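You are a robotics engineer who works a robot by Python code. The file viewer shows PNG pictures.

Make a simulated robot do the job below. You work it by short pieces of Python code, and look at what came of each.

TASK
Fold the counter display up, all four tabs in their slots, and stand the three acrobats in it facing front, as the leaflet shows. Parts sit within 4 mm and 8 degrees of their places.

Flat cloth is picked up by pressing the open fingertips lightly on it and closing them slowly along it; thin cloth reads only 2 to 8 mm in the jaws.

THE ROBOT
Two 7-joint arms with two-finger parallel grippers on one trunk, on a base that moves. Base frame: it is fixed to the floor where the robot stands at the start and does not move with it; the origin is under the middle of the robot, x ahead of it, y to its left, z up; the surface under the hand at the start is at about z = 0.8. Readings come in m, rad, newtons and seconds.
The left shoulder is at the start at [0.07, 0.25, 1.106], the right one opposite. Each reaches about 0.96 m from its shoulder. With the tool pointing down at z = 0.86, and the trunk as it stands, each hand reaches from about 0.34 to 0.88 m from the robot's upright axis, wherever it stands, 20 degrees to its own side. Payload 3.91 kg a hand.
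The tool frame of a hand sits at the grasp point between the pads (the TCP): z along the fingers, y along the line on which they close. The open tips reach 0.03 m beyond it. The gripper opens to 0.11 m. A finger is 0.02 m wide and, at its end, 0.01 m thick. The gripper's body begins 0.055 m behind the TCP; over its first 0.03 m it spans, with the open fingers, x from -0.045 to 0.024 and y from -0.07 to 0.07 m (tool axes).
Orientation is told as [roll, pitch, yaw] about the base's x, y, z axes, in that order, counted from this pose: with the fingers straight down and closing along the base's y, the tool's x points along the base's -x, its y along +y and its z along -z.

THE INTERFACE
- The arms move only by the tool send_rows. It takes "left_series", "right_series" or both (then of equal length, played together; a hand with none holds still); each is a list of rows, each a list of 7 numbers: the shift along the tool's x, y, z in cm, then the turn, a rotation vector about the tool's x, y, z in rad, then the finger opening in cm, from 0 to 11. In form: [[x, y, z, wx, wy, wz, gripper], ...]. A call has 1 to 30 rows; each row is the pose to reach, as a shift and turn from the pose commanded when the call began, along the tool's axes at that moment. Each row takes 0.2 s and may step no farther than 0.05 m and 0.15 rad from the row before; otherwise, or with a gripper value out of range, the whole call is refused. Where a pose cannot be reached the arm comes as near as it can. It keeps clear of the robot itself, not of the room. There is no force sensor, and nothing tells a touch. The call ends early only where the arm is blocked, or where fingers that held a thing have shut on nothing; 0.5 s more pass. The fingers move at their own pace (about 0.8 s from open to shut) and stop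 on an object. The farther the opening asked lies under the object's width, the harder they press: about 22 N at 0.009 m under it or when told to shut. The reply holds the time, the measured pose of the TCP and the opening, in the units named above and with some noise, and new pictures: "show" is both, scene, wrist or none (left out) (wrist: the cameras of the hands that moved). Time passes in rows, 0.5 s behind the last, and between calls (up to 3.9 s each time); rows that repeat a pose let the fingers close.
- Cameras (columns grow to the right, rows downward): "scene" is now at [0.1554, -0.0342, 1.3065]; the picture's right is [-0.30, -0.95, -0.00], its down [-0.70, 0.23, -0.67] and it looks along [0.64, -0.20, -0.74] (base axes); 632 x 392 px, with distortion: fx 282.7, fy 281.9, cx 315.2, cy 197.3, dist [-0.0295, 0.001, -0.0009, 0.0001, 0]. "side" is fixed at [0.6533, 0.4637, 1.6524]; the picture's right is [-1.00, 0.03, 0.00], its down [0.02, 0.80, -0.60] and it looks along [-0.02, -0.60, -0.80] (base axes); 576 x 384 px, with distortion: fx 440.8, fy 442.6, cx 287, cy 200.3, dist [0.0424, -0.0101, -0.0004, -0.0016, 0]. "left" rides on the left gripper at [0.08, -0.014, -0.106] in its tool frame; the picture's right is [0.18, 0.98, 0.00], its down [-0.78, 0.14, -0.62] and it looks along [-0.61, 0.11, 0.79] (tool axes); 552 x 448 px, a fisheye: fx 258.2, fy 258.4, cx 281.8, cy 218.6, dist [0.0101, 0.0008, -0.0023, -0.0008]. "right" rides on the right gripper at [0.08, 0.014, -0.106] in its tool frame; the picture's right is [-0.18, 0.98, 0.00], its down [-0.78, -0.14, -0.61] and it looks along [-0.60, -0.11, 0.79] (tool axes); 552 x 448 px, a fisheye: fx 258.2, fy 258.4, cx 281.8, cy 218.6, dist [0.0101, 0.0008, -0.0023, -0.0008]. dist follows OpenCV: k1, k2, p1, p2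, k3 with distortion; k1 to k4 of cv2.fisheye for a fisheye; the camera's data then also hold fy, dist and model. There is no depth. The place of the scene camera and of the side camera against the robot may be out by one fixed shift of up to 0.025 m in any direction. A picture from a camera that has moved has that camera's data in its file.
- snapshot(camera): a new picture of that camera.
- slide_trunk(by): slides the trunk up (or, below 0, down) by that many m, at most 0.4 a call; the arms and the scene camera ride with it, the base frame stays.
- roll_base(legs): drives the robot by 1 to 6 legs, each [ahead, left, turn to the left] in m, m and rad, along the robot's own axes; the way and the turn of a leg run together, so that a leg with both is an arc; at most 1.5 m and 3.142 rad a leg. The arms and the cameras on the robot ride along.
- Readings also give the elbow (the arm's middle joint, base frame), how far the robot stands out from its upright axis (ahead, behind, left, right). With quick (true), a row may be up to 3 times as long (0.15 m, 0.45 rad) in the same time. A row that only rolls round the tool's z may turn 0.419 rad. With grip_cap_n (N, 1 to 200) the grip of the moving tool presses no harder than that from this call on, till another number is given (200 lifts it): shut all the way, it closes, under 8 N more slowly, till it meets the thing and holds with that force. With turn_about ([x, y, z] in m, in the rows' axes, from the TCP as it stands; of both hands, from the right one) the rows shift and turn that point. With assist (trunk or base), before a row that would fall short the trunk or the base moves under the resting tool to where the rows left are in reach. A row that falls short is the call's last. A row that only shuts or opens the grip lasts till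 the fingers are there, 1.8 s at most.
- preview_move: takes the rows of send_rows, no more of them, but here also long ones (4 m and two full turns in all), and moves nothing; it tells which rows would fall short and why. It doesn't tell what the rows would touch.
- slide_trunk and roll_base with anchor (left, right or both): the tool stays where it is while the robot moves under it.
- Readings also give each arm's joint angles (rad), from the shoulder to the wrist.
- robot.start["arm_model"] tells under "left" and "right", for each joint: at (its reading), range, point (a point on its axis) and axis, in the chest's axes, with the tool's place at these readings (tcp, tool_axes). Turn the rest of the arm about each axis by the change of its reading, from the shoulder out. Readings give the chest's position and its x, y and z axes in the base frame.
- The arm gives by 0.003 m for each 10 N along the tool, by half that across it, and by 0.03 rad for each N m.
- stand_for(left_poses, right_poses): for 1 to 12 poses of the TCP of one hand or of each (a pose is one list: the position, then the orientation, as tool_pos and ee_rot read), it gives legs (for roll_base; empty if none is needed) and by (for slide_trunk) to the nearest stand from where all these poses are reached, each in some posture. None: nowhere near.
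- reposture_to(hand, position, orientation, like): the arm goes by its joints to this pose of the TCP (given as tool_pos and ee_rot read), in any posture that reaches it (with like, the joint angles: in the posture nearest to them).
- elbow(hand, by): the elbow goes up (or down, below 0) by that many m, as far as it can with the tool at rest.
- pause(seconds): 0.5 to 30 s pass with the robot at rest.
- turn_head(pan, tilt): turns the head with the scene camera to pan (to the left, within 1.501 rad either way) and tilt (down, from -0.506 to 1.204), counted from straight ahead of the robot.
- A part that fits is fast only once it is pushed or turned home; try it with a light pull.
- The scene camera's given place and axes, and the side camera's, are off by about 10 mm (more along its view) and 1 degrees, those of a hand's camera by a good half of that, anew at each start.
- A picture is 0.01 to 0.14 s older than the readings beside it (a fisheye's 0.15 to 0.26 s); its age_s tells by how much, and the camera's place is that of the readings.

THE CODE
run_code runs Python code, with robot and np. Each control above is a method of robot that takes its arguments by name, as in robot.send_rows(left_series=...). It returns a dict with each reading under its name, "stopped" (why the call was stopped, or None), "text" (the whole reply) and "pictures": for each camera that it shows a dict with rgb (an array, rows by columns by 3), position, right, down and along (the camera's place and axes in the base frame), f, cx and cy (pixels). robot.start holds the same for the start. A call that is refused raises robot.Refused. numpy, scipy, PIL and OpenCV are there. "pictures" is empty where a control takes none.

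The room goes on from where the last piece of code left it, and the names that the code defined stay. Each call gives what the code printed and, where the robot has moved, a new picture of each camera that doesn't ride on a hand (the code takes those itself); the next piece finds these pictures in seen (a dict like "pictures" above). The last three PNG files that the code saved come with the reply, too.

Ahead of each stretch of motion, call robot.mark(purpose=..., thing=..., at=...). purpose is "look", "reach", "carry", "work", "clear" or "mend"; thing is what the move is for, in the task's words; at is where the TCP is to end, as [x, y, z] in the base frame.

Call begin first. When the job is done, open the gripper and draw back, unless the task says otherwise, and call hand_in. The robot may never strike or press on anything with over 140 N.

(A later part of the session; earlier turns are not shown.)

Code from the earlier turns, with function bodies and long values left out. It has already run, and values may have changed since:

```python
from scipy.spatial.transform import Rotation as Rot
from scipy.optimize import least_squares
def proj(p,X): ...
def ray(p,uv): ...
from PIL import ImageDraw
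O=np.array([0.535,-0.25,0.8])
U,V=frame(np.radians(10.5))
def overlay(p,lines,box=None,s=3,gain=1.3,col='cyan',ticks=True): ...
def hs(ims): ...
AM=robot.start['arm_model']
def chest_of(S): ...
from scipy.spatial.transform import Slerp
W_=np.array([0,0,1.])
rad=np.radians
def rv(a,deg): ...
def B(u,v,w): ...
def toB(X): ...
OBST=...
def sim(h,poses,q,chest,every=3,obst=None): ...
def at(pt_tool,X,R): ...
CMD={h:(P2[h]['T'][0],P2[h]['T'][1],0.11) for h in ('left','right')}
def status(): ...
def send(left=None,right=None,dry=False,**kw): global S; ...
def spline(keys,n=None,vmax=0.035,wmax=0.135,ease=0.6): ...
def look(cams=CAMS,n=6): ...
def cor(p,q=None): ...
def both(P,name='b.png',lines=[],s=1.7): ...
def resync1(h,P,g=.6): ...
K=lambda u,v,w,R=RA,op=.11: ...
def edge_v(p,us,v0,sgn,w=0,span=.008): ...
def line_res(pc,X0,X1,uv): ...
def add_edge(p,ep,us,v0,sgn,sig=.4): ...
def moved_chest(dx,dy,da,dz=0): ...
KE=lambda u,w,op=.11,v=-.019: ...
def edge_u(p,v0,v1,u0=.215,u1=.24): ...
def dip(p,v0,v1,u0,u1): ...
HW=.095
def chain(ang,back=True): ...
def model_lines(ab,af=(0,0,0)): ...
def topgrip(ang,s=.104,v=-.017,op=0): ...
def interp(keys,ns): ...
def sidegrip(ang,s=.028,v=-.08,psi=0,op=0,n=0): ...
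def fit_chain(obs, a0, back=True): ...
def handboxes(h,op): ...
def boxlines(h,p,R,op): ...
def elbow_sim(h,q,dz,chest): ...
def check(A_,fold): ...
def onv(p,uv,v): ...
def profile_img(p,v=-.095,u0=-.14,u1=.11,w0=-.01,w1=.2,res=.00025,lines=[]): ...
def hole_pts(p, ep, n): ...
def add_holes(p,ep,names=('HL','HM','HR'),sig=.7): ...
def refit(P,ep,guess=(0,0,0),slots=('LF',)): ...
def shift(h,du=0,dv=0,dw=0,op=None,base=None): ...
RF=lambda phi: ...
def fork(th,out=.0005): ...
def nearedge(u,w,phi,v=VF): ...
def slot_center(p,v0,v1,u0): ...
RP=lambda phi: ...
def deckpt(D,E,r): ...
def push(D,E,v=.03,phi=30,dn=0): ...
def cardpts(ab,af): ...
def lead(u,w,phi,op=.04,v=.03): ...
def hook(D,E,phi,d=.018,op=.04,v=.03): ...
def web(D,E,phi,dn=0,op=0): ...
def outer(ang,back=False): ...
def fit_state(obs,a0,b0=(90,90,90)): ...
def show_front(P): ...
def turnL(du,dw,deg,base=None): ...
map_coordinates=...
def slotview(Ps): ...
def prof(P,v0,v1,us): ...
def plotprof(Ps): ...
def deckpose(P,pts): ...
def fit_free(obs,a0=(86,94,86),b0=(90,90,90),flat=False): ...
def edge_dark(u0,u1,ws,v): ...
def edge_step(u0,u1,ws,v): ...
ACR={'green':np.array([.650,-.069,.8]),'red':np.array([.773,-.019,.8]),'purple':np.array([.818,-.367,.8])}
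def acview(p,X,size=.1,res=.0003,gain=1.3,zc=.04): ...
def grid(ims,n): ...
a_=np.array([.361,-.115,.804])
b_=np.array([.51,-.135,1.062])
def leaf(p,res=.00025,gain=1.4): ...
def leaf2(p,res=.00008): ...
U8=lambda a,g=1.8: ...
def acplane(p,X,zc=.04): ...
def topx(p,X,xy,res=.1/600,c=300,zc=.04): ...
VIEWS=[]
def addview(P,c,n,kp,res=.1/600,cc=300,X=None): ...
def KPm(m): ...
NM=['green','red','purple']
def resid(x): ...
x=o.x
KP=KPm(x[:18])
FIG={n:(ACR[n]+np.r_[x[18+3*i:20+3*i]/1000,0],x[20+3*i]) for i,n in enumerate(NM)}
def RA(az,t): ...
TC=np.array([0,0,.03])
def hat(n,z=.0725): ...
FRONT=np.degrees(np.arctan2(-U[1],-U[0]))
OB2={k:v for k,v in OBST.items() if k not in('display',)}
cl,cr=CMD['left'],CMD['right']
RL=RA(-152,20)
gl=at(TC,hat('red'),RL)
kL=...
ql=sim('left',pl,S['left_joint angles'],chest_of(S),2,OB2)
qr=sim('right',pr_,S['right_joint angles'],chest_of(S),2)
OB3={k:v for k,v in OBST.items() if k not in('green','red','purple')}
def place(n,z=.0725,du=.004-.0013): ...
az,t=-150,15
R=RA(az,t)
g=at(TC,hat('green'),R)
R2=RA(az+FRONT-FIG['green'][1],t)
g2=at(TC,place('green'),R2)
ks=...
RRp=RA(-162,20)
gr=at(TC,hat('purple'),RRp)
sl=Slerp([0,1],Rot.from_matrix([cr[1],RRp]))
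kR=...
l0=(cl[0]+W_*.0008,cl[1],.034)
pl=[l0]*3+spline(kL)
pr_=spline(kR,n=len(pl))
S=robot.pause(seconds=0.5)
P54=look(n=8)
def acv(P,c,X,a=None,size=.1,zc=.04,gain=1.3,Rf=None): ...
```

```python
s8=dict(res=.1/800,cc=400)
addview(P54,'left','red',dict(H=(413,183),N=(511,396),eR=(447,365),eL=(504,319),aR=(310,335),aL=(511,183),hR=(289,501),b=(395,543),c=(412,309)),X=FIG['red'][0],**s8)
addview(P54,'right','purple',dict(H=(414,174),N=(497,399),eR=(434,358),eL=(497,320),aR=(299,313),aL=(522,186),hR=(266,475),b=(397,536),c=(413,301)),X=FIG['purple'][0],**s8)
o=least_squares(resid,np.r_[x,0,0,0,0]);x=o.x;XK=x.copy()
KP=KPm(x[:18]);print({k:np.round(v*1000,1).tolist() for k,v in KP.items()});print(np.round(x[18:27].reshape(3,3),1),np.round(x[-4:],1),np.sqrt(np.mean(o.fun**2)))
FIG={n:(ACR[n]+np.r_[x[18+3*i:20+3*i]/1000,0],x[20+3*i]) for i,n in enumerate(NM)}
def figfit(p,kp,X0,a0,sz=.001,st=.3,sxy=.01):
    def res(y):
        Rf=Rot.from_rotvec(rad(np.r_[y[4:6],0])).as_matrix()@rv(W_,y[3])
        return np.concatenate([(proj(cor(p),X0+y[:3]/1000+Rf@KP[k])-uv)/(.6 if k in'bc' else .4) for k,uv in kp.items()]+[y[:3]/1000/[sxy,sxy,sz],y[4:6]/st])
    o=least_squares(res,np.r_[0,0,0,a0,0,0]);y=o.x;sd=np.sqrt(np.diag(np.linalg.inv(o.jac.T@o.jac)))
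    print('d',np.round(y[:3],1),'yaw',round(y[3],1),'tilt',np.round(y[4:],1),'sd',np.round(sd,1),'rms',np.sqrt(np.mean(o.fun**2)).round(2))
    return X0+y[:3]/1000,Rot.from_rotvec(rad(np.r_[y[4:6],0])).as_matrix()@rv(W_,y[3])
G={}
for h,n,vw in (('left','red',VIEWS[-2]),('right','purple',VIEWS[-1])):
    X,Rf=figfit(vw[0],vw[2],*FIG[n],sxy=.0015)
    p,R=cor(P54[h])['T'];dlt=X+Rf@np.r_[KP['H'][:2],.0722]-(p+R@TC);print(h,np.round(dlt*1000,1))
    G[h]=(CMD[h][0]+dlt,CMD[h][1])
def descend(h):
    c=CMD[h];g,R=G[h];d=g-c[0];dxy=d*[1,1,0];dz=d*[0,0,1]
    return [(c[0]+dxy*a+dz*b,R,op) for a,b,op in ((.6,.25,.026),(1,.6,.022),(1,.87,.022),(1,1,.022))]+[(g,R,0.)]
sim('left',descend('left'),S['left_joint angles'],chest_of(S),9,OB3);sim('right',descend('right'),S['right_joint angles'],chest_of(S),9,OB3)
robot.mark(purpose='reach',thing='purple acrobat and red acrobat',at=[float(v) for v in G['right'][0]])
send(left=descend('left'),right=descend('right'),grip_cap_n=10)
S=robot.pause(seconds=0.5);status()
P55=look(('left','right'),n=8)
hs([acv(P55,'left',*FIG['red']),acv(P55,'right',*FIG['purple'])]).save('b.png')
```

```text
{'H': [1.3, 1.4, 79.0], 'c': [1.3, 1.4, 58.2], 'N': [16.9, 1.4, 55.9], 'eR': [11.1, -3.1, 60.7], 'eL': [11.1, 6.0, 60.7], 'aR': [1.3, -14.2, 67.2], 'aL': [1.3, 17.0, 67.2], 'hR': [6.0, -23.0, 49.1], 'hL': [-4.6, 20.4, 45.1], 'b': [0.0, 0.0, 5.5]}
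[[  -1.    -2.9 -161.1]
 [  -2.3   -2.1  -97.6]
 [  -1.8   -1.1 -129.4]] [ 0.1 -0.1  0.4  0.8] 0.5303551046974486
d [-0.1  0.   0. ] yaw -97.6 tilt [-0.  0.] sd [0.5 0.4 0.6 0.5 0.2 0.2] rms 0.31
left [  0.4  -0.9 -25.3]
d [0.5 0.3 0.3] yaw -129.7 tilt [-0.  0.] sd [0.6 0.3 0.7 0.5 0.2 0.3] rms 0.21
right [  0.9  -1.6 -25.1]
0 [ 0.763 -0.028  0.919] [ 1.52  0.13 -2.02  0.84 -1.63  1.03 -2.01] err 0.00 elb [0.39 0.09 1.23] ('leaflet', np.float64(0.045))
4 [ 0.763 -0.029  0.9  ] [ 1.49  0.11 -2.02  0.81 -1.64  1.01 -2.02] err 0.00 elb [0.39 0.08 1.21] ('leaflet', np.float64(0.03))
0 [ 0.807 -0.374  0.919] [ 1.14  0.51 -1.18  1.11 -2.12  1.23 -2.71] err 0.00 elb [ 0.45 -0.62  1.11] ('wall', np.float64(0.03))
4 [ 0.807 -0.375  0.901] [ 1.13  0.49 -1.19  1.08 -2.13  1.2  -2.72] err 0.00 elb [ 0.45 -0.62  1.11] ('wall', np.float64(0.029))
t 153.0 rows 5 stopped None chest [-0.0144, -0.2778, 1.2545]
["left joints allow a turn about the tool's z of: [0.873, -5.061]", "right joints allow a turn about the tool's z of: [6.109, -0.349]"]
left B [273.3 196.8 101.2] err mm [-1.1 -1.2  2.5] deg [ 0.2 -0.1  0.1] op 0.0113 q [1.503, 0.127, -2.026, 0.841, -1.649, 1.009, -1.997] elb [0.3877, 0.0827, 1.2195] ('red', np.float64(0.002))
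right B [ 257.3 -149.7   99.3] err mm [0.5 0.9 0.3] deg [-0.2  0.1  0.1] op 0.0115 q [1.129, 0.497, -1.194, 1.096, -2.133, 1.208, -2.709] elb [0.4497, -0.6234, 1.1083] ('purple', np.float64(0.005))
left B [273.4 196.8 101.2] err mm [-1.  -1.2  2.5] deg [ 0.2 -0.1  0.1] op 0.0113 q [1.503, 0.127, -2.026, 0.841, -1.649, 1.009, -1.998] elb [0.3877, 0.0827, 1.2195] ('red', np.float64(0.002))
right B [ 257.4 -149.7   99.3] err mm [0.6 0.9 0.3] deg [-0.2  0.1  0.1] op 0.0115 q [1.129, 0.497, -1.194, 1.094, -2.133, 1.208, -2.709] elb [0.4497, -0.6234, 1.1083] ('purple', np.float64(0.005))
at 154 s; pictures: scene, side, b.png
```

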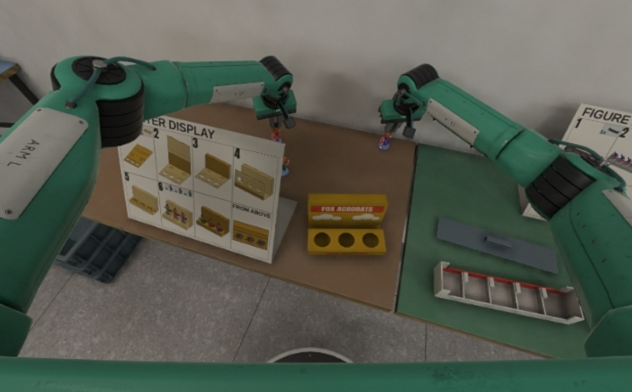

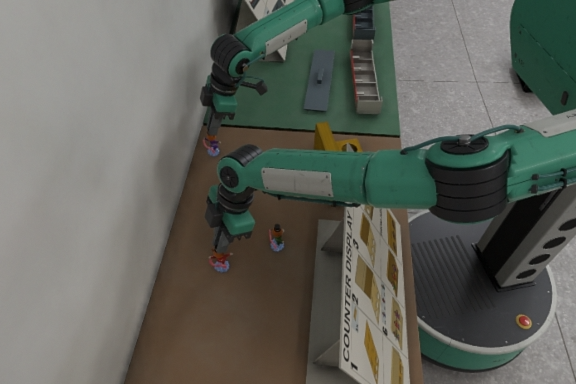

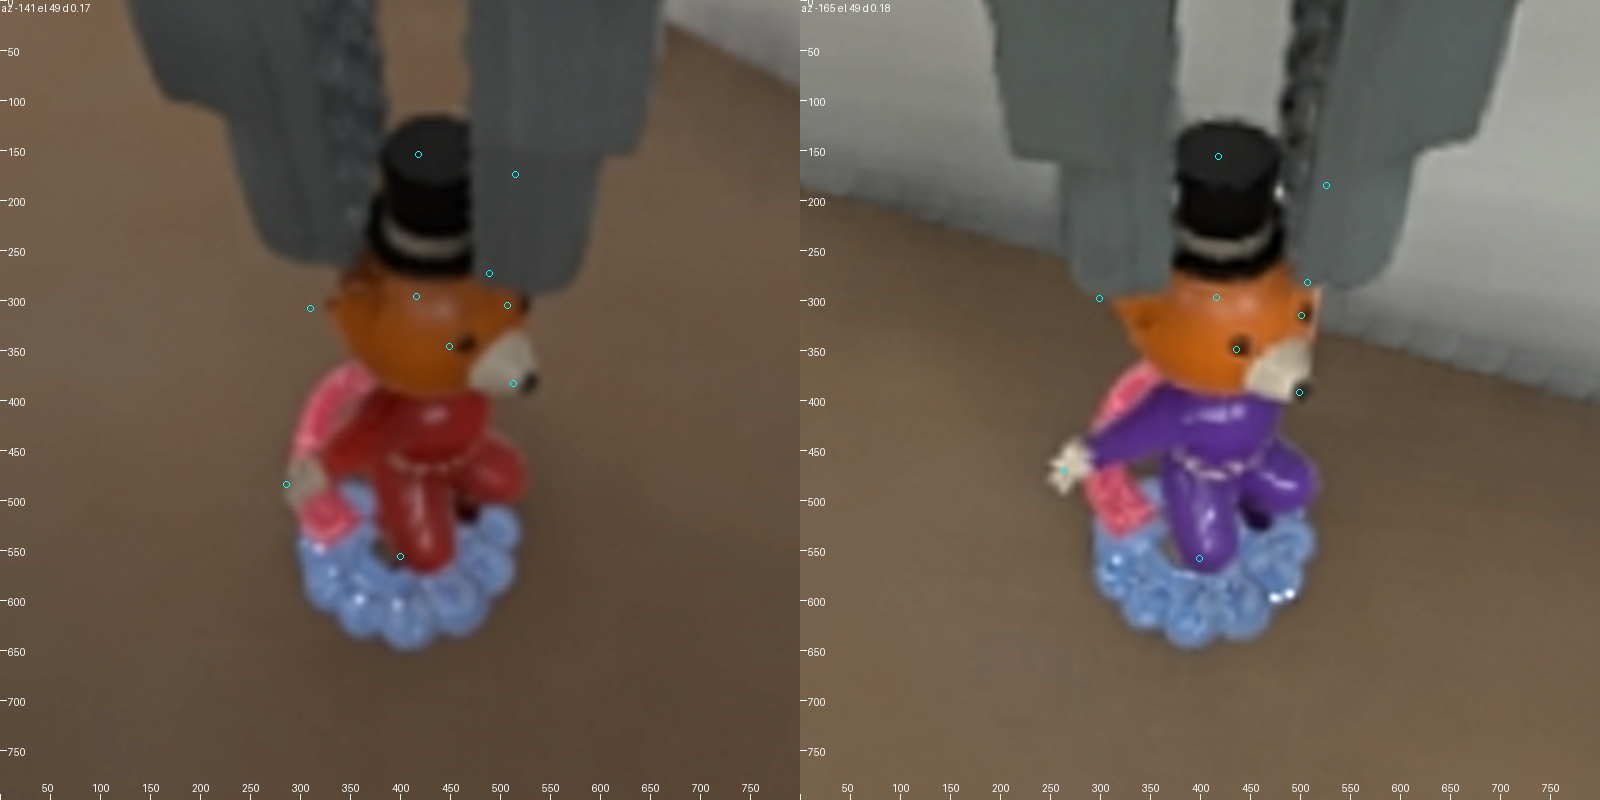

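```python
def kps(P,c,X,kp,size=.1,zc=.04): return {k:topx(P[c],X,v,size/800,400,zc) for k,v in kp.items()}
def inhand(p,X,Rf): pt,Rt=cor(p)['T'];return Rt.T@(X-pt),Rt.T@Rf
IH={}
Xp,Rp=figfit(P55['right'],kps(P55,'right',FIG['purple'][0],dict(H=(426,154),N=(502,390),eR=(441,348),eL=(506,313),aR=(305,297),hR=(269,464),b=(403,557))),*FIG['purple'],sxy=.002,st=.7)
IH['purple']=inhand(P55['right'],Xp,Rp)
Xr,Rr_=figfit(P55['left'],kps(P55,'left',FIG['red'][0],dict(H=(436,150),N=(530,381),eR=(466,344),eL=(524,303),aR=(327,304),hR=(303,480),b=(411,558))),*FIG['red'],sxy=.002,st=.7)
IH['red']=inhand(P55['left'],Xr,Rr_)
print(IH['purple'][0],IH['red'][0])
def holdpose(n,X,yaw,op=0.):
    t,Rr=IH[n];R=rv(W_,yaw)@Rr.T;return (X-R@t,R,op)
a0=FIG['purple'][1];cr=CMD['right']
tgt=B(-.085+.0027,-.059,0)
ks=[cr,(cr[0]+W_*.025-U*.003,cr[1],0.,2.),holdpose('purple',B(.17,-.165,.06),a0-10),holdpose('purple',B(.02,-.175,.07),a0-25),holdpose('purple',B(-.075,-.135,.062),FRONT+4),holdpose('purple',tgt+W_*.045-V*.008,FRONT),(*holdpose('purple',tgt+W_*.033,FRONT),1.5)]
pr_=spline(ks,vmax=.03);print(len(pr_));sim('right',pr_,S['right_joint angles'],chest_of(S),4,OB3)
robot.mark(purpose='carry',thing='purple acrobat',at=[float(v) for v in holdpose('purple',tgt,FRONT)[0]])
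send(right=pr_)
S=robot.pause(seconds=0.5)
P56=look(('right','scene'),n=8)
hs([overlay(cor(P56['right']),[],None,1.8),acv(P56,'right',tgt+W_*.033,FRONT)]).save('a.png')
```

```text
d [ 0.7 -0.2 -0.2] yaw -130.0 tilt [0.2 0.1] sd [0.6 0.4 0.6 0.7 0.3 0.4] rms 0.4
d [ 0.9 -1.4  0.2] yaw -97.6 tilt [-0.2  0.4] sd [0.5 0.5 0.6 0.6 0.4 0.4] rms 0.36
[0.0238 0.0026 0.0981] [0.0256 0.0013 0.0991]
20
0 [ 0.807 -0.375  0.906] [ 1.13  0.5  -1.19  1.09 -2.12  1.21 -2.72] err 0.00 elb [ 0.45 -0.62  1.11] ('wall', np.float64(0.028))
4 [ 0.758 -0.393  0.951] [ 1.13  0.63 -1.17  1.38 -2.15  1.34 -2.49] err 0.00 elb [ 0.44 -0.67  1.12] ('wall', np.float64(0.076))
8 [ 0.641 -0.426  0.969] [ 1.04  0.84 -1.15  1.84 -2.21  1.5  -2.07] err 0.00 elb [ 0.39 -0.75  1.12] ('display', np.float64(0.112))
12 [ 0.522 -0.44   0.97 ] [ 0.94  0.95 -1.15  2.2  -2.27  1.67 -1.65] err 0.00 elb [ 0.36 -0.78  1.11] ('display', np.float64(0.072))
16 [ 0.451 -0.362  0.952] [ 0.89  0.7  -1.23  2.27 -2.38  1.92 -1.26] err 0.00 elb [ 0.39 -0.7   1.06] ('display', np.float64(0.052))
19 [ 0.446 -0.342  0.935] [ 0.87  0.64 -1.26  2.23 -2.43  1.93 -1.22] err 0.00 elb [ 0.39 -0.68  1.05] ('display', np.float64(0.046))
t 158.0 rows 20 stopped None chest [-0.0143, -0.2785, 1.255]
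["right joints allow a turn about the tool's z of: [4.363, -2.443]"]
left B [273.4 197.  101.2] err mm [-1.1 -1.   2.5] deg [ 0.2 -0.1  0.1] op 0.0113 q [1.501, 0.126, -2.026, 0.836, -1.648, 1.007, -2.002] elb [0.3877, 0.0827, 1.2195] ('red', np.float64(0.002))
right B [-91.3 -53.9 132.3] err mm [ 1.2  0.7 -1.1] deg [-0.5 -0.  -0.1] op 0.0115 q [1.133, 0.66, -1.545, 2.229, -2.292, 1.782, -1.052] elb [0.4282, -0.6822, 1.1156] ('display', np.float64(0.044))
at 158 s; pictures: scene, side, a.png
```

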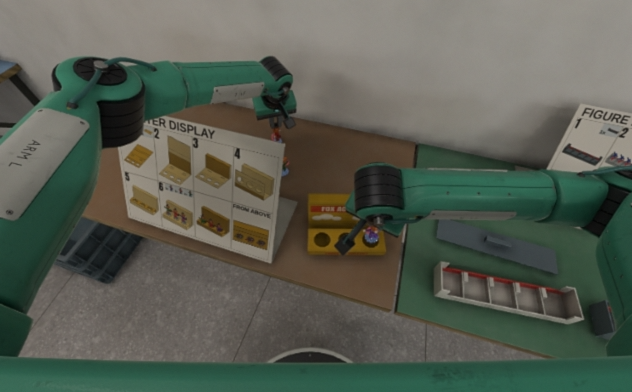

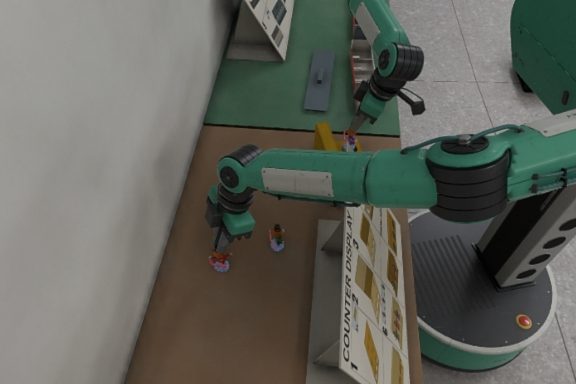

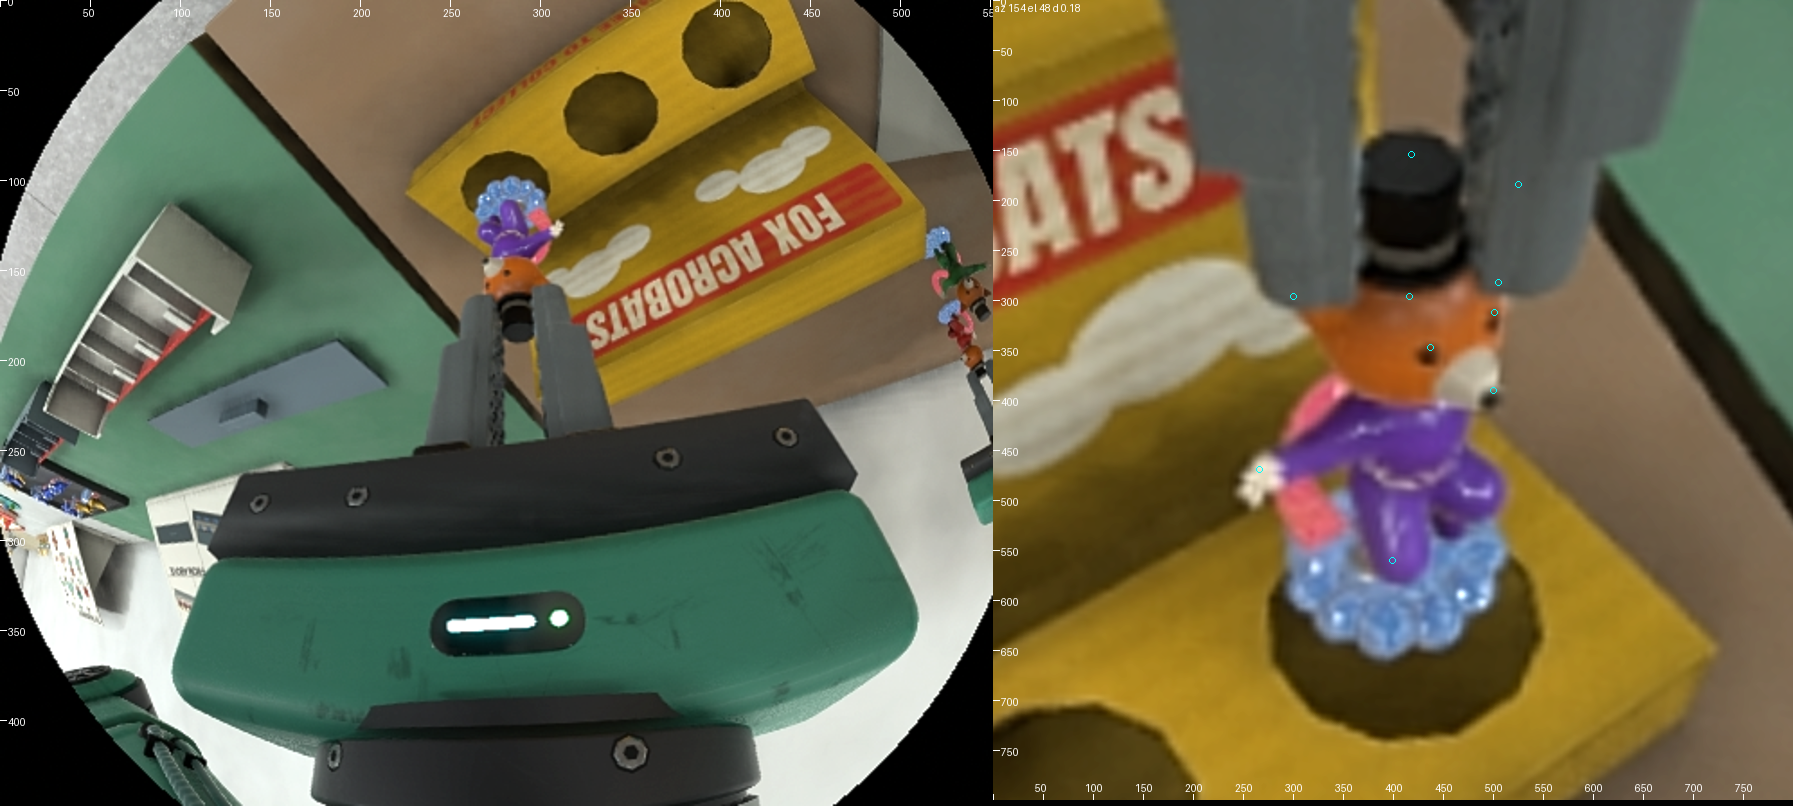

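```python
RH=.0413/2
def deckfit(p,y0=(1.6,1.,0,0),holes=(-.06,0,.06),show=True):
    """y: hole-row offset from nominal (du,dv,dw mm, yaw deg)"""
    p=cor(p);g=p['rgb'].astype(float);y=np.array(y0,float)
    def Wd(y,L): q=np.atleast_2d(L)@rv(np.array([0,0,1.]),y[3]).T+y[:3]/1000+[-.085,0,.0235];return O+q@np.array([U,V,W_])
    def samp(X): uv=proj(p,X);return np.stack([map_coordinates(g[...,c],[uv[:,1],uv[:,0]],order=1) for c in range(3)],1),uv
    segs=[]
    for v in holes:
        for k in range(12):
            a=rad(30*k+PH);n=np.array([np.cos(a),np.sin(a),0]);t=np.array([-n[1],n[0],0])
            for s in(-.003,0,.003): segs.append((np.array([0,v,0])+n*RH+t*s,n,'h'))
    for s in(1,-1):
        for u in np.linspace(-.026,.026,10): segs.append((np.array([u,s*HW,0]),np.array([0,-s,0.]),'e'))
    for it,rg in enumerate((.004,.0025)):
        ob=[];ts=np.arange(-rg,rg,.00005)
        for c,n,kind in segs:
            I,uv=samp(Wd(y,c+ts[:,None]*n));f=I[:,:2].mean(1)-I[:,2] if kind=='e' else I[:,:2].mean(1);hi=f[-12:].mean();lo=f[:12].mean();o_,i_=I[-12:].mean(0),I[:12].mean(0)
            yel=lambda c,b:c[0]>3 and c[2]<b*c[0] and .6<c[1]/c[0]<.95
            if not yel(o_,.4) or lo>.7*hi or (kind=='h' and not yel(i_,.5)) or uv.min()<1: continue
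            j=len(f)-1-np.argmax(f[::-1]<(hi+lo)/2);ob.append((c,n,uv[j]))
        D=ray(p,np.array([o[2] for o in ob]));C=np.array([o[0] for o in ob]);N=np.array([o[1] for o in ob]);cam=toB(p['position']);Db=D@np.array([U,V,W_]).T
        def res(y):
            X=cam+Db*((.0235+y[2]/1000-cam[2])/Db[:,2:3]);L=(X-y[:3]/1000-[-.085,0,.0235])@rv(np.array([0,0,1.]),y[3])
            return np.r_[((L-C)*N).sum(1)*1000-y[4],y[2]*.1,y[4]*.3]
        o=least_squares(res,np.r_[y[:4],0],loss='soft_l1',f_scale=.3);y=o.x
    print('deck',np.round(y,2),'n',len(ob),'rms',np.sqrt(np.mean(o.fun**2)).round(2))
    lines=[Wd(y,[[RH/np.cos(rad(15))*np.cos(rad(30*k+PH+15)),v+RH/np.cos(rad(15))*np.sin(rad(30*k+PH+15)),0] for k in range(13)]) for v in holes]+[Wd(y,[[a*.0315,b*HW,0] for a,b in((1,1),(1,-1),(-1,-1),(-1,1),(1,1))])]
    return y,(lambda L:Wd(y,L)[0]),lines
for PH in (0,15): y,Wd,lines=deckfit(P56['right'])
hs([overlay(cor(P56['right']),lines,(215,0,465,150),5),]).save('a.png')
X0=tgt+W_*.033
Xp,Rp=figfit(P56['right'],kps(P56,'right',X0,dict(H=(420,163),N=(496,400),eR=(434,357),eL=(500,323),aR=(299,306),hR=(264,474),b=(398,567))),X0,FRONT,sxy=.002,st=.7,sz=.002)
print(inhand(P56['right'],Xp,Rp)[0],IH['purple'][0],np.degrees(Rot.from_matrix(inhand(P56['right'],Xp,Rp)[1]@IH['purple'][1].T).as_rotvec()))
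hs([overlay(cor(P['right']),[],(250,90,330,200),7) for P in (P55,P56)]).save('b.png')
```

```text
deck [ 3.07 -1.06 -1.74 -0.13 -0.29] n 103 rms 0.18
deck [ 3.08 -1.03 -1.73 -0.12 -0.2 ] n 102 rms 0.36
d [-0.   0.3 -1.2] yaw -170.9 tilt [ 0.2 -0.1] sd [0.6 0.5 0.8 0.7 0.4 0.4] rms 0.41
[0.0238 0.0031 0.0982] [0.0238 0.0026 0.0981] [-0.2577  0.1082  1.1291]
at 158 s; pictures: a.png, b.png
```

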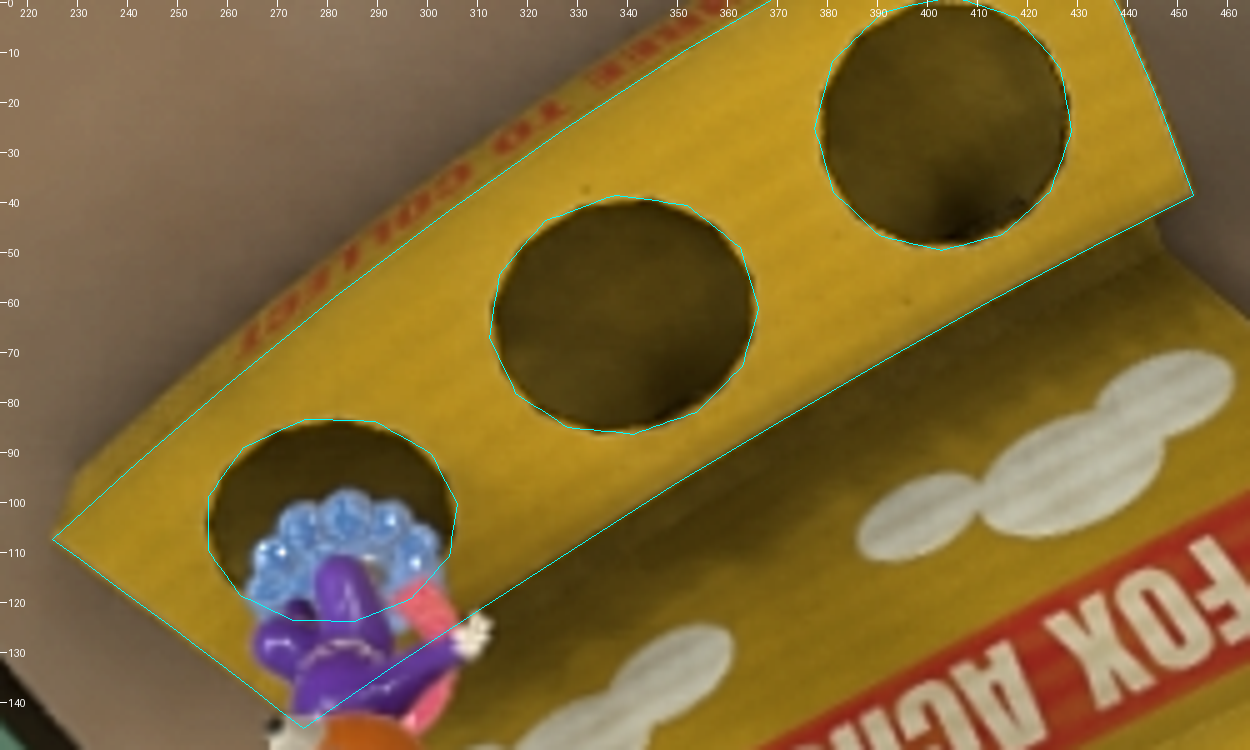

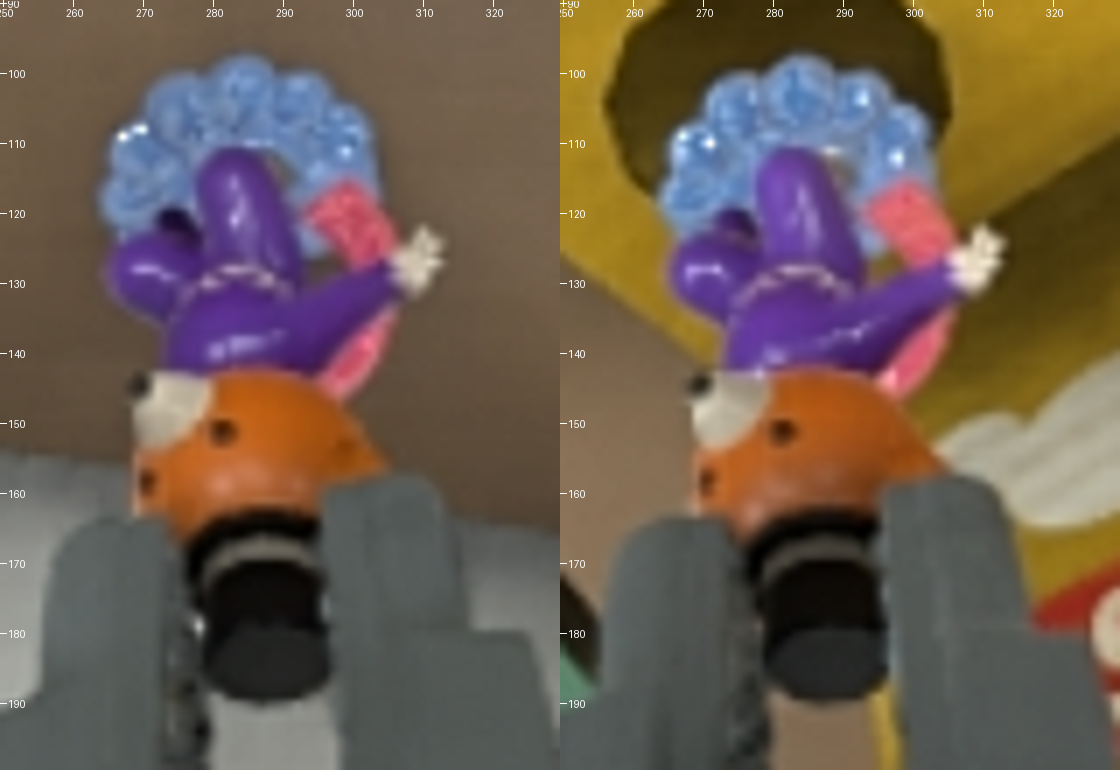

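```python
PH=0;y,Wd,lines=deckfit(P56['right'])
pt,Rt=cor(P56['right'])['T'];Xnow=(Xp+pt+Rt@IH['purple'][0])/2
goal=Wd([.0010,-.06,-.0235+.0002]);dlt=goal-Xnow;print(np.round((np.array([U,V,W_])@dlt)*1000,1))
def lower(h,dlt,dyaw=0):
    c=CMD[h];dxy=dlt*[1,1,0];dz=dlt*[0,0,1];piv=c[0]+c[1]@TC
    return [(at(TC,piv+dxy*a+dz*b,rv(W_,dyaw*a)@c[1]),rv(W_,dyaw*a)@c[1],0.) for a,b in ((.7,.1),(1,.32),(1,.58),(1,.8),(1,.94),(1,1))]
r_=lower('right',dlt,.3)
robot.mark(purpose='carry',thing='purple acrobat',at=[float(v) for v in r_[-1][0]])
send(right=r_)
S=robot.pause(seconds=0.5)
P57=look(('right',),n=8)
y,Wd,lines=deckfit(P57['right']);goal=Wd([.0012,-.06,-.0235])
pt,Rt=cor(P57['right'])['T'];print('fig - goal',np.round(np.array([U,V,W_])@(pt+Rt@IH['purple'][0]-goal)*1000,1))
hs([overlay(cor(P57['right']),[],(250,90,330,200),7),acv(P57,'right',goal,FRONT+y[3])]).save('a.png')
```

```text
deck [ 3.07 -1.06 -1.74 -0.13 -0.29] n 103 rms 0.18
[  1.3  -2.2 -33.4]
t 159.9 rows 6 stopped None chest [-0.0144, -0.2786, 1.255]
["right joints allow a turn about the tool's z of: [4.538, -2.443]"]
left B [273.4 196.9 101.2] err mm [-1.1 -1.1  2.5] deg [ 0.2 -0.1  0.1] op 0.0113 q [1.501, 0.126, -2.026, 0.834, -1.648, 1.009, -2.002] elb [0.3903, 0.0836, 1.2203] ('red', np.float64(0.003))
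right B [-92. -56. 101.] err mm [-0.7  0.9  1.1] deg [-0.4  0.   0.2] op 0.0115 q [1.091, 0.665, -1.587, 2.19, -2.36, 1.724, -1.068] elb [0.4222, -0.6842, 1.1034] ('display', np.float64(0.043))
deck [ 3.21 -2.54 -0.64  0.38 -0.25] n 98 rms 0.19
fig - goal [-2.3  0.9  1.8]
at 160 s; pictures: scene, side, a.png
```

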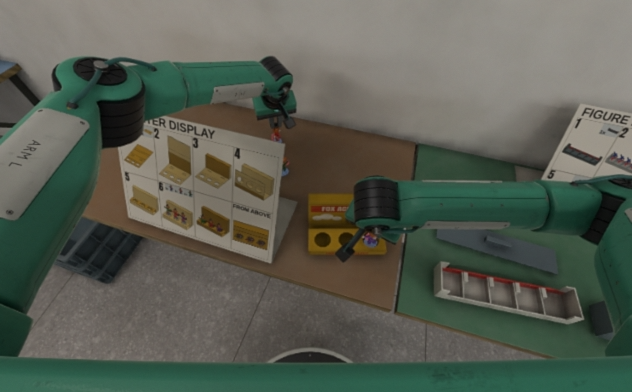

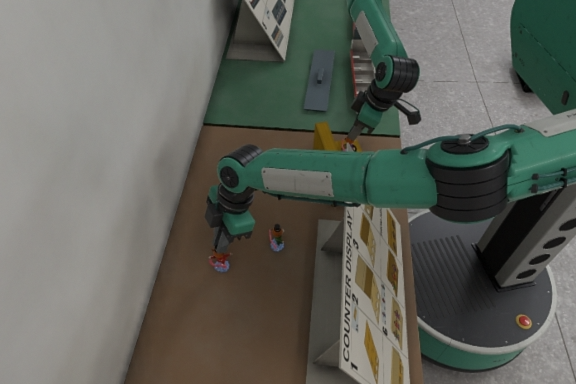

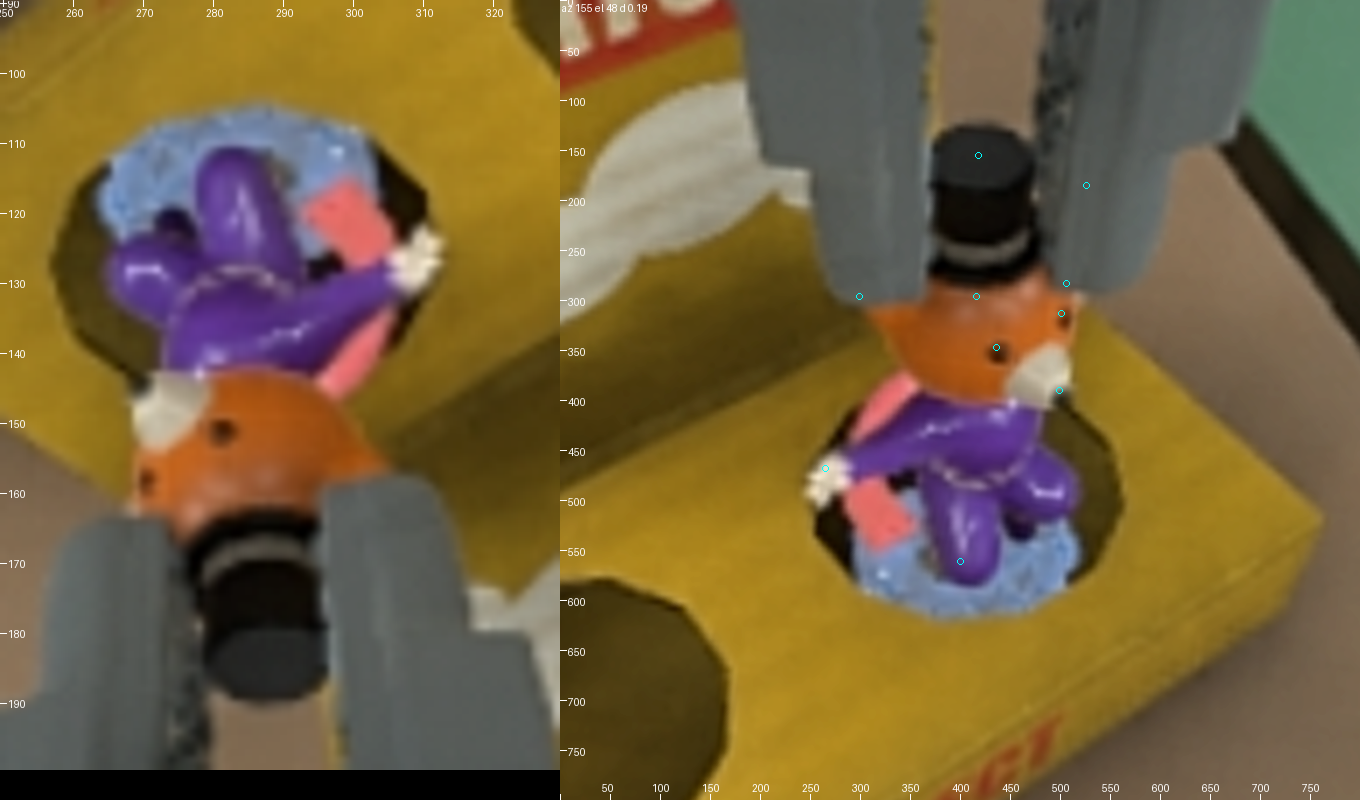

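```python
r_=[shift('right',.0018,-.0006,0),shift('right',.002,-.0007,-.001),shift('right',.002,-.0007,-.0018),shift('right',.002,-.0007,-.0018,.022)]
robot.mark(purpose='carry',thing='purple acrobat',at=[float(v) for v in r_[-1][0]])
send(right=r_)
S=robot.pause(seconds=0.5)
P58=look(('right',),n=8)
y,Wd,lines=deckfit(P58['right']);goal=Wd([.0012,-.06,-.0235])
hs([overlay(cor(P58['right']),[],(250,90,330,200),7),acv(P58,'right',goal,FRONT+y[3])]).save('a.png')
```

```text
t 161.5 rows 4 stopped None chest [-0.0143, -0.2786, 1.255]
["right joints allow a turn about the tool's z of: [4.538, -2.443]"]
left B [273.4 196.8 101.2] err mm [-1.  -1.2  2.5] deg [ 0.2 -0.1  0.1] op 0.0113 q [1.501, 0.126, -2.026, 0.834, -1.648, 1.009, -2.002] elb [0.3903, 0.0836, 1.2203] ('red', np.float64(0.003))
right B [-89.5 -57.1  98.2] err mm [-0.2  0.5  0.1] deg [-0.4  0.   0.2] op 0.0228 q [1.089, 0.665, -1.59, 2.183, -2.365, 1.717, -1.072] elb [0.4201, -0.687, 1.1028] ('display', np.float64(0.038))
deck [ 4.76 -2.8  -0.8   0.93 -0.23] n 98 rms 0.2
at 162 s; pictures: scene, side, a.png
```

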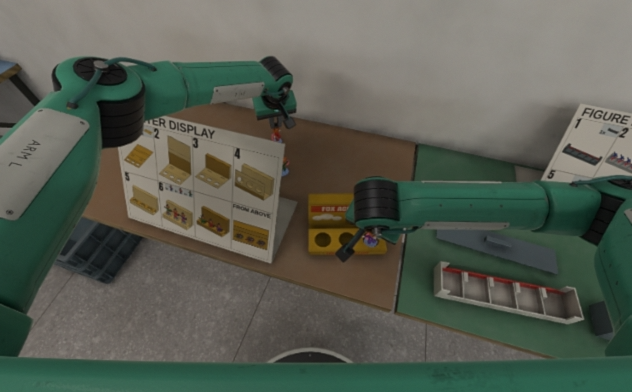

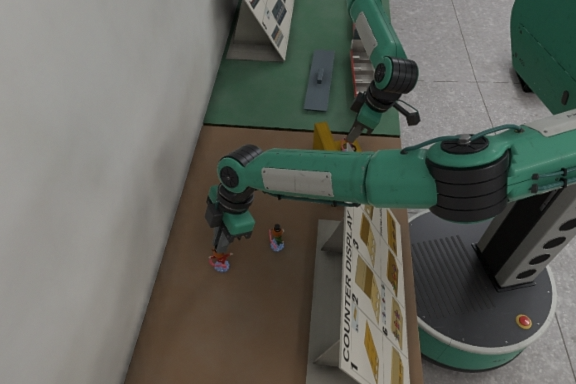

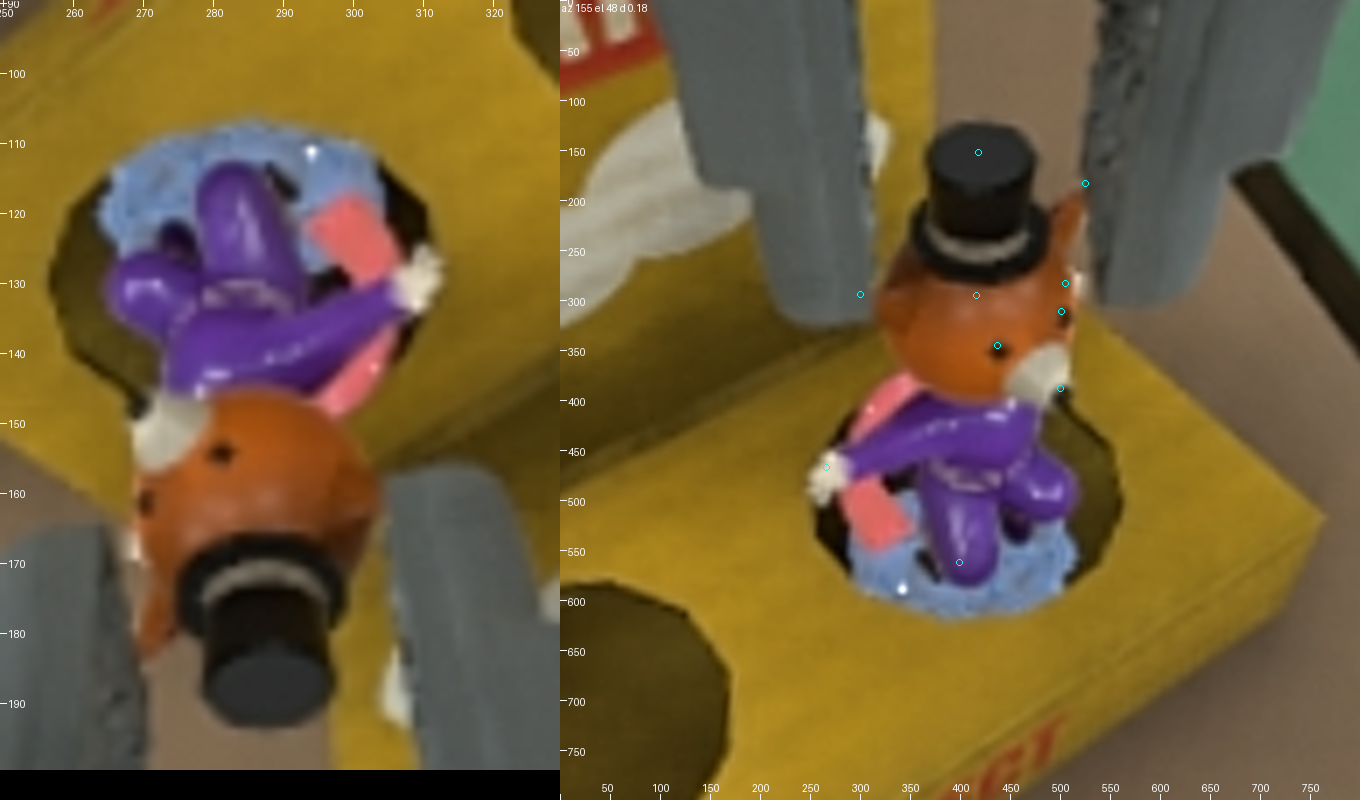

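```python
Xp,Rp=figfit(P58['right'],kps(P58,'right',goal,dict(H=(421,158),N=(501,396),eR=(438,352),eL=(504,318),aR=(305,303),aL=(526,190),hR=(267,472),b=(401,567))),goal,FRONT+y[3],sxy=.005,st=3,sz=.0003)
print('purple - goal',np.round(np.array([U,V,W_])@(Xp-goal)*1000,1),'front',FRONT+y[3])
YD=y.copy();FR=FRONT+YD[3];WdR=Wd
cl,cr=CMD['left'],CMD['right'];a0=FIG['red'][1]
tgt=Wd([.002,0.001,-.0235])
ks=[cl,(cl[0]+W_*.03,cl[1],0.,2.),holdpose('red',B(.265,.15,.105),a0-8),holdpose('red',B(.16,.05,.135),a0-27),holdpose('red',B(-.02,-.002,.135),a0-58),holdpose('red',tgt+W_*.11+U*.004,FR+3),holdpose('red',tgt+W_*.06,FR),(*holdpose('red',tgt+W_*.034,FR),1.8)]
pl=spline(ks,vmax=.033);print(len(pl));ql=sim('left',pl,S['left_joint angles'],chest_of(S),3,OB3)
kR=[cr,(cr[0]+W_*.025,cr[1],.03,2.),(B(-.09,-.16,.175),RA(-185,12),.034),(B(-.08,-.27,.19),RA(-165,8),.034)]
pr_=spline(kR);print(len(pr_));qr=sim('right',pr_,S['right_joint angles'],chest_of(S),3,OB3)
for h,az,t,q in (('left',-150,0,ql),('left',-125,5,ql),('right',-125,8,qr),('right',-140,0,qr)):
    print('green',h,az,t)
    R=RA(az,t);g=at(TC,hat('green'),R);R2=RA(az+FR-FIG['green'][1],t);g2=at(TC,place('green'),R2)
    ks=[(B(0,0,.2),R,.03),(B(.13,.06,.2),R,.03),(g+W_*.03,R,.03),(g,R,.012),(g+W_*.07-V*.02,R,.012),(B(.1,.04,.235),RA(az-4,t),.012),(B(-.03,0.03,.235),RA(az-8,t),.012),(g2+W_*.11,R2,.012),(g2+W_*.035,R2,.012),(g2,R2,.012)]
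    sim(h,ks,q,chest_of(S),1,OB3)
```

```text
d [-0.4  0.3 -0.1] yaw -169.0 tilt [ 0.1 -0.4] sd [0.6 0.5 0.3 0.6 0.4 0.5] rms 0.49
purple - goal [-0.4  0.4 -0.1] front -168.95764120148115
23
0 [ 0.763 -0.029  0.905] [ 1.5   0.12 -2.02  0.81 -1.64  1.01 -2.02] err 0.00 elb [0.39 0.08 1.22] ('leaflet', np.float64(0.033))
3 [ 0.762 -0.039  0.957] [ 1.58  0.15 -2.    0.91 -1.62  1.06 -2.03] err 0.00 elb [0.39 0.09 1.25] ('leaflet', np.float64(0.074))
6 [ 0.743 -0.104  1.018] [ 1.68  0.13 -1.97  1.06 -1.61  1.11 -2.05] err 0.00 elb [0.39 0.09 1.29] ('leaflet', np.float64(0.099))
9 [ 0.684 -0.182  1.037] [ 1.74  0.13 -1.95  1.31 -1.64  1.1  -2.02] err 0.00 elb [0.39 0.09 1.32] ('leaflet', np.float64(0.07))
12 [ 0.608 -0.231  1.038] [ 1.78  0.15 -1.94  1.57 -1.69  1.06 -2.03] err 0.00 elb [0.38 0.09 1.33] ('leaflet', np.float64(0.076))
15 [ 0.52  -0.268  1.038] [ 1.81  0.17 -1.93  1.81 -1.75  1.02 -2.05] err 0.00 elb [0.38 0.1  1.34] ('leaflet', np.float64(0.066))
18 [ 0.445 -0.281  1.004] [ 1.77  0.18 -1.97  2.   -1.87  0.96 -2.1 ] err 0.00 elb [0.38 0.1  1.33] ('display', np.float64(0.086))
21 [ 0.442 -0.281  0.939] [ 1.67  0.15 -2.05  1.95 -2.01  0.9  -2.09] err 0.00 elb [0.39 0.1  1.28] ('display', np.float64(0.043))
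22 [ 0.442 -0.281  0.937] [ 1.66  0.15 -2.05  1.95 -2.01  0.9  -2.09] err 0.00 elb [0.39 0.1  1.28] ('display', np.float64(0.042))
11
0 [ 0.45  -0.344  0.904] [ 1.09  0.67 -1.58  2.18 -2.36  1.71 -1.08] err 0.00 elb [ 0.42 -0.69  1.11] ('display', np.float64(0.036))
3 [ 0.452 -0.356  0.939] [ 1.15  0.73 -1.53  2.24 -2.25  1.7  -1.18] err 0.00 elb [ 0.42 -0.71  1.13] ('display', np.float64(0.038))
6 [ 0.469 -0.455  0.979] [ 1.21  1.08 -1.46  2.3  -2.03  1.51 -1.68] err 0.00 elb [ 0.35 -0.81  1.19] ('display', np.float64(0.084))
9 [ 0.493 -0.539  0.991] [ 1.24  1.31 -1.44  2.22 -1.87  1.38 -2.25] err 0.00 elb [ 0.28 -0.86  1.22] ('tray', np.float64(0.124))
10 [ 0.497 -0.552  0.992] [ 1.24  1.34 -1.44  2.2  -1.84  1.37 -2.33] err 0.00 elb [ 0.27 -0.87  1.22] ('tray', np.float64(0.126))
green left -150 0
0 [ 0.528 -0.272  1.002] [ 1.69  0.06 -1.89  1.53 -1.43  1.27 -1.37] err 0.00 elb [0.4  0.06 1.3 ] ('display', np.float64(0.071))
1 [ 0.645 -0.19   1.002] [ 1.64  0.09 -1.87  1.16 -1.39  1.33 -1.76] err 0.00 elb [0.39 0.07 1.28] ('leaflet', np.float64(0.087))
2 [ 0.648 -0.074  0.933] [ 1.56  0.27 -1.93  1.2  -1.44  1.23 -1.9 ] err 0.00 elb [0.37 0.14 1.24] ('leaflet', np.float64(0.04))
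3 [ 0.648 -0.074  0.903] [ 1.52  0.26 -1.94  1.16 -1.46  1.2  -1.91] err 0.00 elb [0.37 0.14 1.23] ('leaflet', np.float64(0.025))
4 [ 0.652 -0.093  0.973] [ 1.61  0.25 -1.91  1.2  -1.41  1.28 -1.88] err 0.00 elb [0.38 0.13 1.26] ('leaflet', np.float64(0.047))
5 [ 0.619 -0.215  1.037] [ 1.7   0.09 -1.85  1.26 -1.37  1.36 -1.74] err 0.00 elb [0.39 0.07 1.3 ] ('leaflet', np.float64(0.079))
6 [ 0.493 -0.247  1.037] [ 1.75  0.15 -1.85  1.7  -1.42  1.3  -1.44] err 0.00 elb [0.38 0.09 1.32] ('leaflet', np.float64(0.06))
7 [ 0.435 -0.228  1.014] [ 1.75  0.22 -1.89  1.9  -1.49  1.25 -1.3 ] err 0.00 elb [0.38 0.12 1.32] ('leaflet', np.float64(0.068))
8 [ 0.435 -0.228  0.939] [ 1.64  0.19 -1.98  1.85 -1.62  1.17 -1.28] err 0.00 elb [0.38 0.11 1.27] ('display', np.float64(0.046))
9 [ 0.435 -0.228  0.904] [ 1.59  0.17 -2.02  1.82 -1.67  1.14 -1.27] err 0.00 elb [0.39 0.1  1.25] ('leaflet', np.float64(0.041))
green left -125 5
0 [ 0.528 -0.272  1.002] [ 1.73  0.02 -1.92  1.54 -1.46  1.29 -0.89] err 0.00 elb [0.4  0.04 1.31] ('display', np.float64(0.07))
1 [ 0.645 -0.19   1.002] [ 1.67  0.06 -1.92  1.19 -1.43  1.32 -1.27] err 0.00 elb [0.4  0.06 1.29] ('leaflet', np.float64(0.084))
2 [ 0.647 -0.076  0.932] [ 1.6   0.25 -1.99  1.24 -1.5   1.21 -1.38] err 0.00 elb [0.37 0.13 1.26] ('leaflet', np.float64(0.05))
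3 [ 0.647 -0.076  0.902] [ 1.55  0.24 -2.    1.21 -1.52  1.17 -1.39] err 0.00 elb [0.38 0.13 1.24] ('leaflet', np.float64(0.026))
4 [ 0.65  -0.096  0.972] [ 1.65  0.23 -1.96  1.24 -1.47  1.26 -1.37] err 0.00 elb [0.38 0.13 1.28] ('leaflet', np.float64(0.068))
5 [ 0.619 -0.215  1.037] [ 1.73  0.06 -1.89  1.29 -1.41  1.35 -1.25] err 0.00 elb [0.39 0.06 1.31] ('leaflet', np.float64(0.083))
6 [ 0.493 -0.247  1.037] [ 1.79  0.12 -1.89  1.71 -1.46  1.31 -0.95] err 0.00 elb [0.38 0.08 1.34] ('leaflet', np.float64(0.077))
7 [ 0.433 -0.23   1.014] [ 1.79  0.17 -1.93  1.92 -1.53  1.26 -0.8 ] err 0.00 elb [0.38 0.1  1.33] ('leaflet', np.float64(0.083))
8 [ 0.433 -0.23   0.939] [ 1.68  0.14 -2.02  1.87 -1.66  1.19 -0.76] err 0.00 elb [0.39 0.09 1.29] ('display', np.float64(0.041))
9 [ 0.433 -0.23   0.904] [ 1.62  0.12 -2.06  1.84 -1.72  1.15 -0.75] err 0.00 elb [0.39 0.08 1.27] ('display', np.float64(0.039))
green right -125 8
0 [ 0.528 -0.272  1.002] [ 1.36  0.61 -1.49  1.92 -1.82  1.47 -2.61] err 0.00 elb [ 0.46 -0.66  1.19] ('display', np.float64(0.07))
1 [ 0.645 -0.19   1.002] [ 1.4   0.34 -1.47  1.4  -1.78  1.44 -2.86] err 0.00 elb [ 0.49 -0.55  1.19] ('leaflet', np.float64(0.084))
2 [ 0.646 -0.077  0.932] [ 1.33  0.04 -1.52  1.04 -1.84  1.34 -2.9 ] err 0.00 elb [ 0.48 -0.43  1.16] ('leaflet', np.float64(0.044))
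3 [ 0.646 -0.077  0.902] [ 1.29  0.02 -1.54  1.01 -1.86  1.3  -2.92] err 0.00 elb [ 0.47 -0.43  1.14] ('leaflet', np.float64(0.047))
4 [ 0.649 -0.097  0.972] [ 1.37  0.1  -1.5   1.13 -1.81  1.4  -2.89] err 0.00 elb [ 0.49 -0.46  1.18] ('leaflet', np.float64(0.057))
5 [ 0.619 -0.215  1.037] [ 1.43  0.42 -1.45  1.56 -1.76  1.5  -2.73] err 0.00 elb [ 0.49 -0.59  1.21] ('leaflet', np.float64(0.082))
6 [ 0.493 -0.247  1.037] [ 1.4   0.55 -1.46  2.   -1.8   1.55 -2.35] err 0.00 elb [ 0.47 -0.64  1.2 ] ('leaflet', np.float64(0.081))
7 [ 0.432 -0.231  1.014] [ 1.35  0.49 -1.5   2.11 -1.87  1.56 -2.18] err 0.00 elb [ 0.48 -0.61  1.18] ('leaflet', np.float64(0.087))
8 [ 0.432 -0.231  0.939] [ 1.25  0.5  -1.59  2.06 -2.02  1.47 -2.2 ] err 0.00 elb [ 0.47 -0.62  1.14] ('display', np.float64(0.042))
9 [ 0.432 -0.231  0.904] [ 1.2   0.49 -1.63  2.03 -2.08  1.42 -2.21] err 0.00 elb [ 0.46 -0.62  1.12] ('display', np.float64(0.04))
green right -140 0
0 [ 0.528 -0.272  1.002] [ 1.37  0.56 -1.49  1.85 -1.74  1.59 -2.37] err 0.00 elb [ 0.47 -0.64  1.19] ('display', np.float64(0.071))
1 [ 0.645 -0.19   1.002] [ 1.41  0.28 -1.48  1.3  -1.73  1.57 -2.64] err 0.00 elb [ 0.49 -0.53  1.2 ] ('leaflet', np.float64(0.084))
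2 [ 0.648 -0.074  0.933] [ 1.34 -0.06 -1.53  0.87 -1.78  1.46 -2.72] err 0.00 elb [ 0.47 -0.4   1.17] ('leaflet', np.float64(0.03))
3 [ 0.648 -0.074  0.903] [ 1.31 -0.08 -1.55  0.82 -1.8   1.42 -2.74] err 0.00 elb [ 0.46 -0.39  1.15] ('leaflet', np.float64(0.039))
4 [ 0.652 -0.093  0.973] [ 1.39  0.01 -1.51  0.97 -1.75  1.52 -2.7 ] err 0.00 elb [ 0.48 -0.42  1.19] ('leaflet', np.float64(0.037))
5 [ 0.619 -0.215  1.037] [ 1.45  0.36 -1.46  1.46 -1.7   1.62 -2.5 ] err 0.00 elb [ 0.49 -0.56  1.21] ('leaflet', np.float64(0.079))
6 [ 0.493 -0.247  1.037] [ 1.41  0.5  -1.46  1.92 -1.69  1.65 -2.11] err 0.00 elb [ 0.48 -0.62  1.2 ] ('leaflet', np.float64(0.065))
7 [ 0.435 -0.228  1.014] [ 1.37  0.44 -1.49  2.02 -1.74  1.64 -1.95] err 0.00 elb [ 0.48 -0.59  1.18] ('leaflet', np.float64(0.069))
8 [ 0.435 -0.228  0.939] [ 1.27  0.44 -1.58  1.97 -1.88  1.55 -1.98] err 0.00 elb [ 0.47 -0.6   1.14] ('display', np.float64(0.044))
9 [ 0.435 -0.228  0.904] [ 1.22  0.44 -1.62  1.94 -1.94  1.5  -2.  ] err 0.00 elb [ 0.47 -0.6   1.13] ('display', np.float64(0.041))
at 162 s; pictures: none, as the robot has not moved
```

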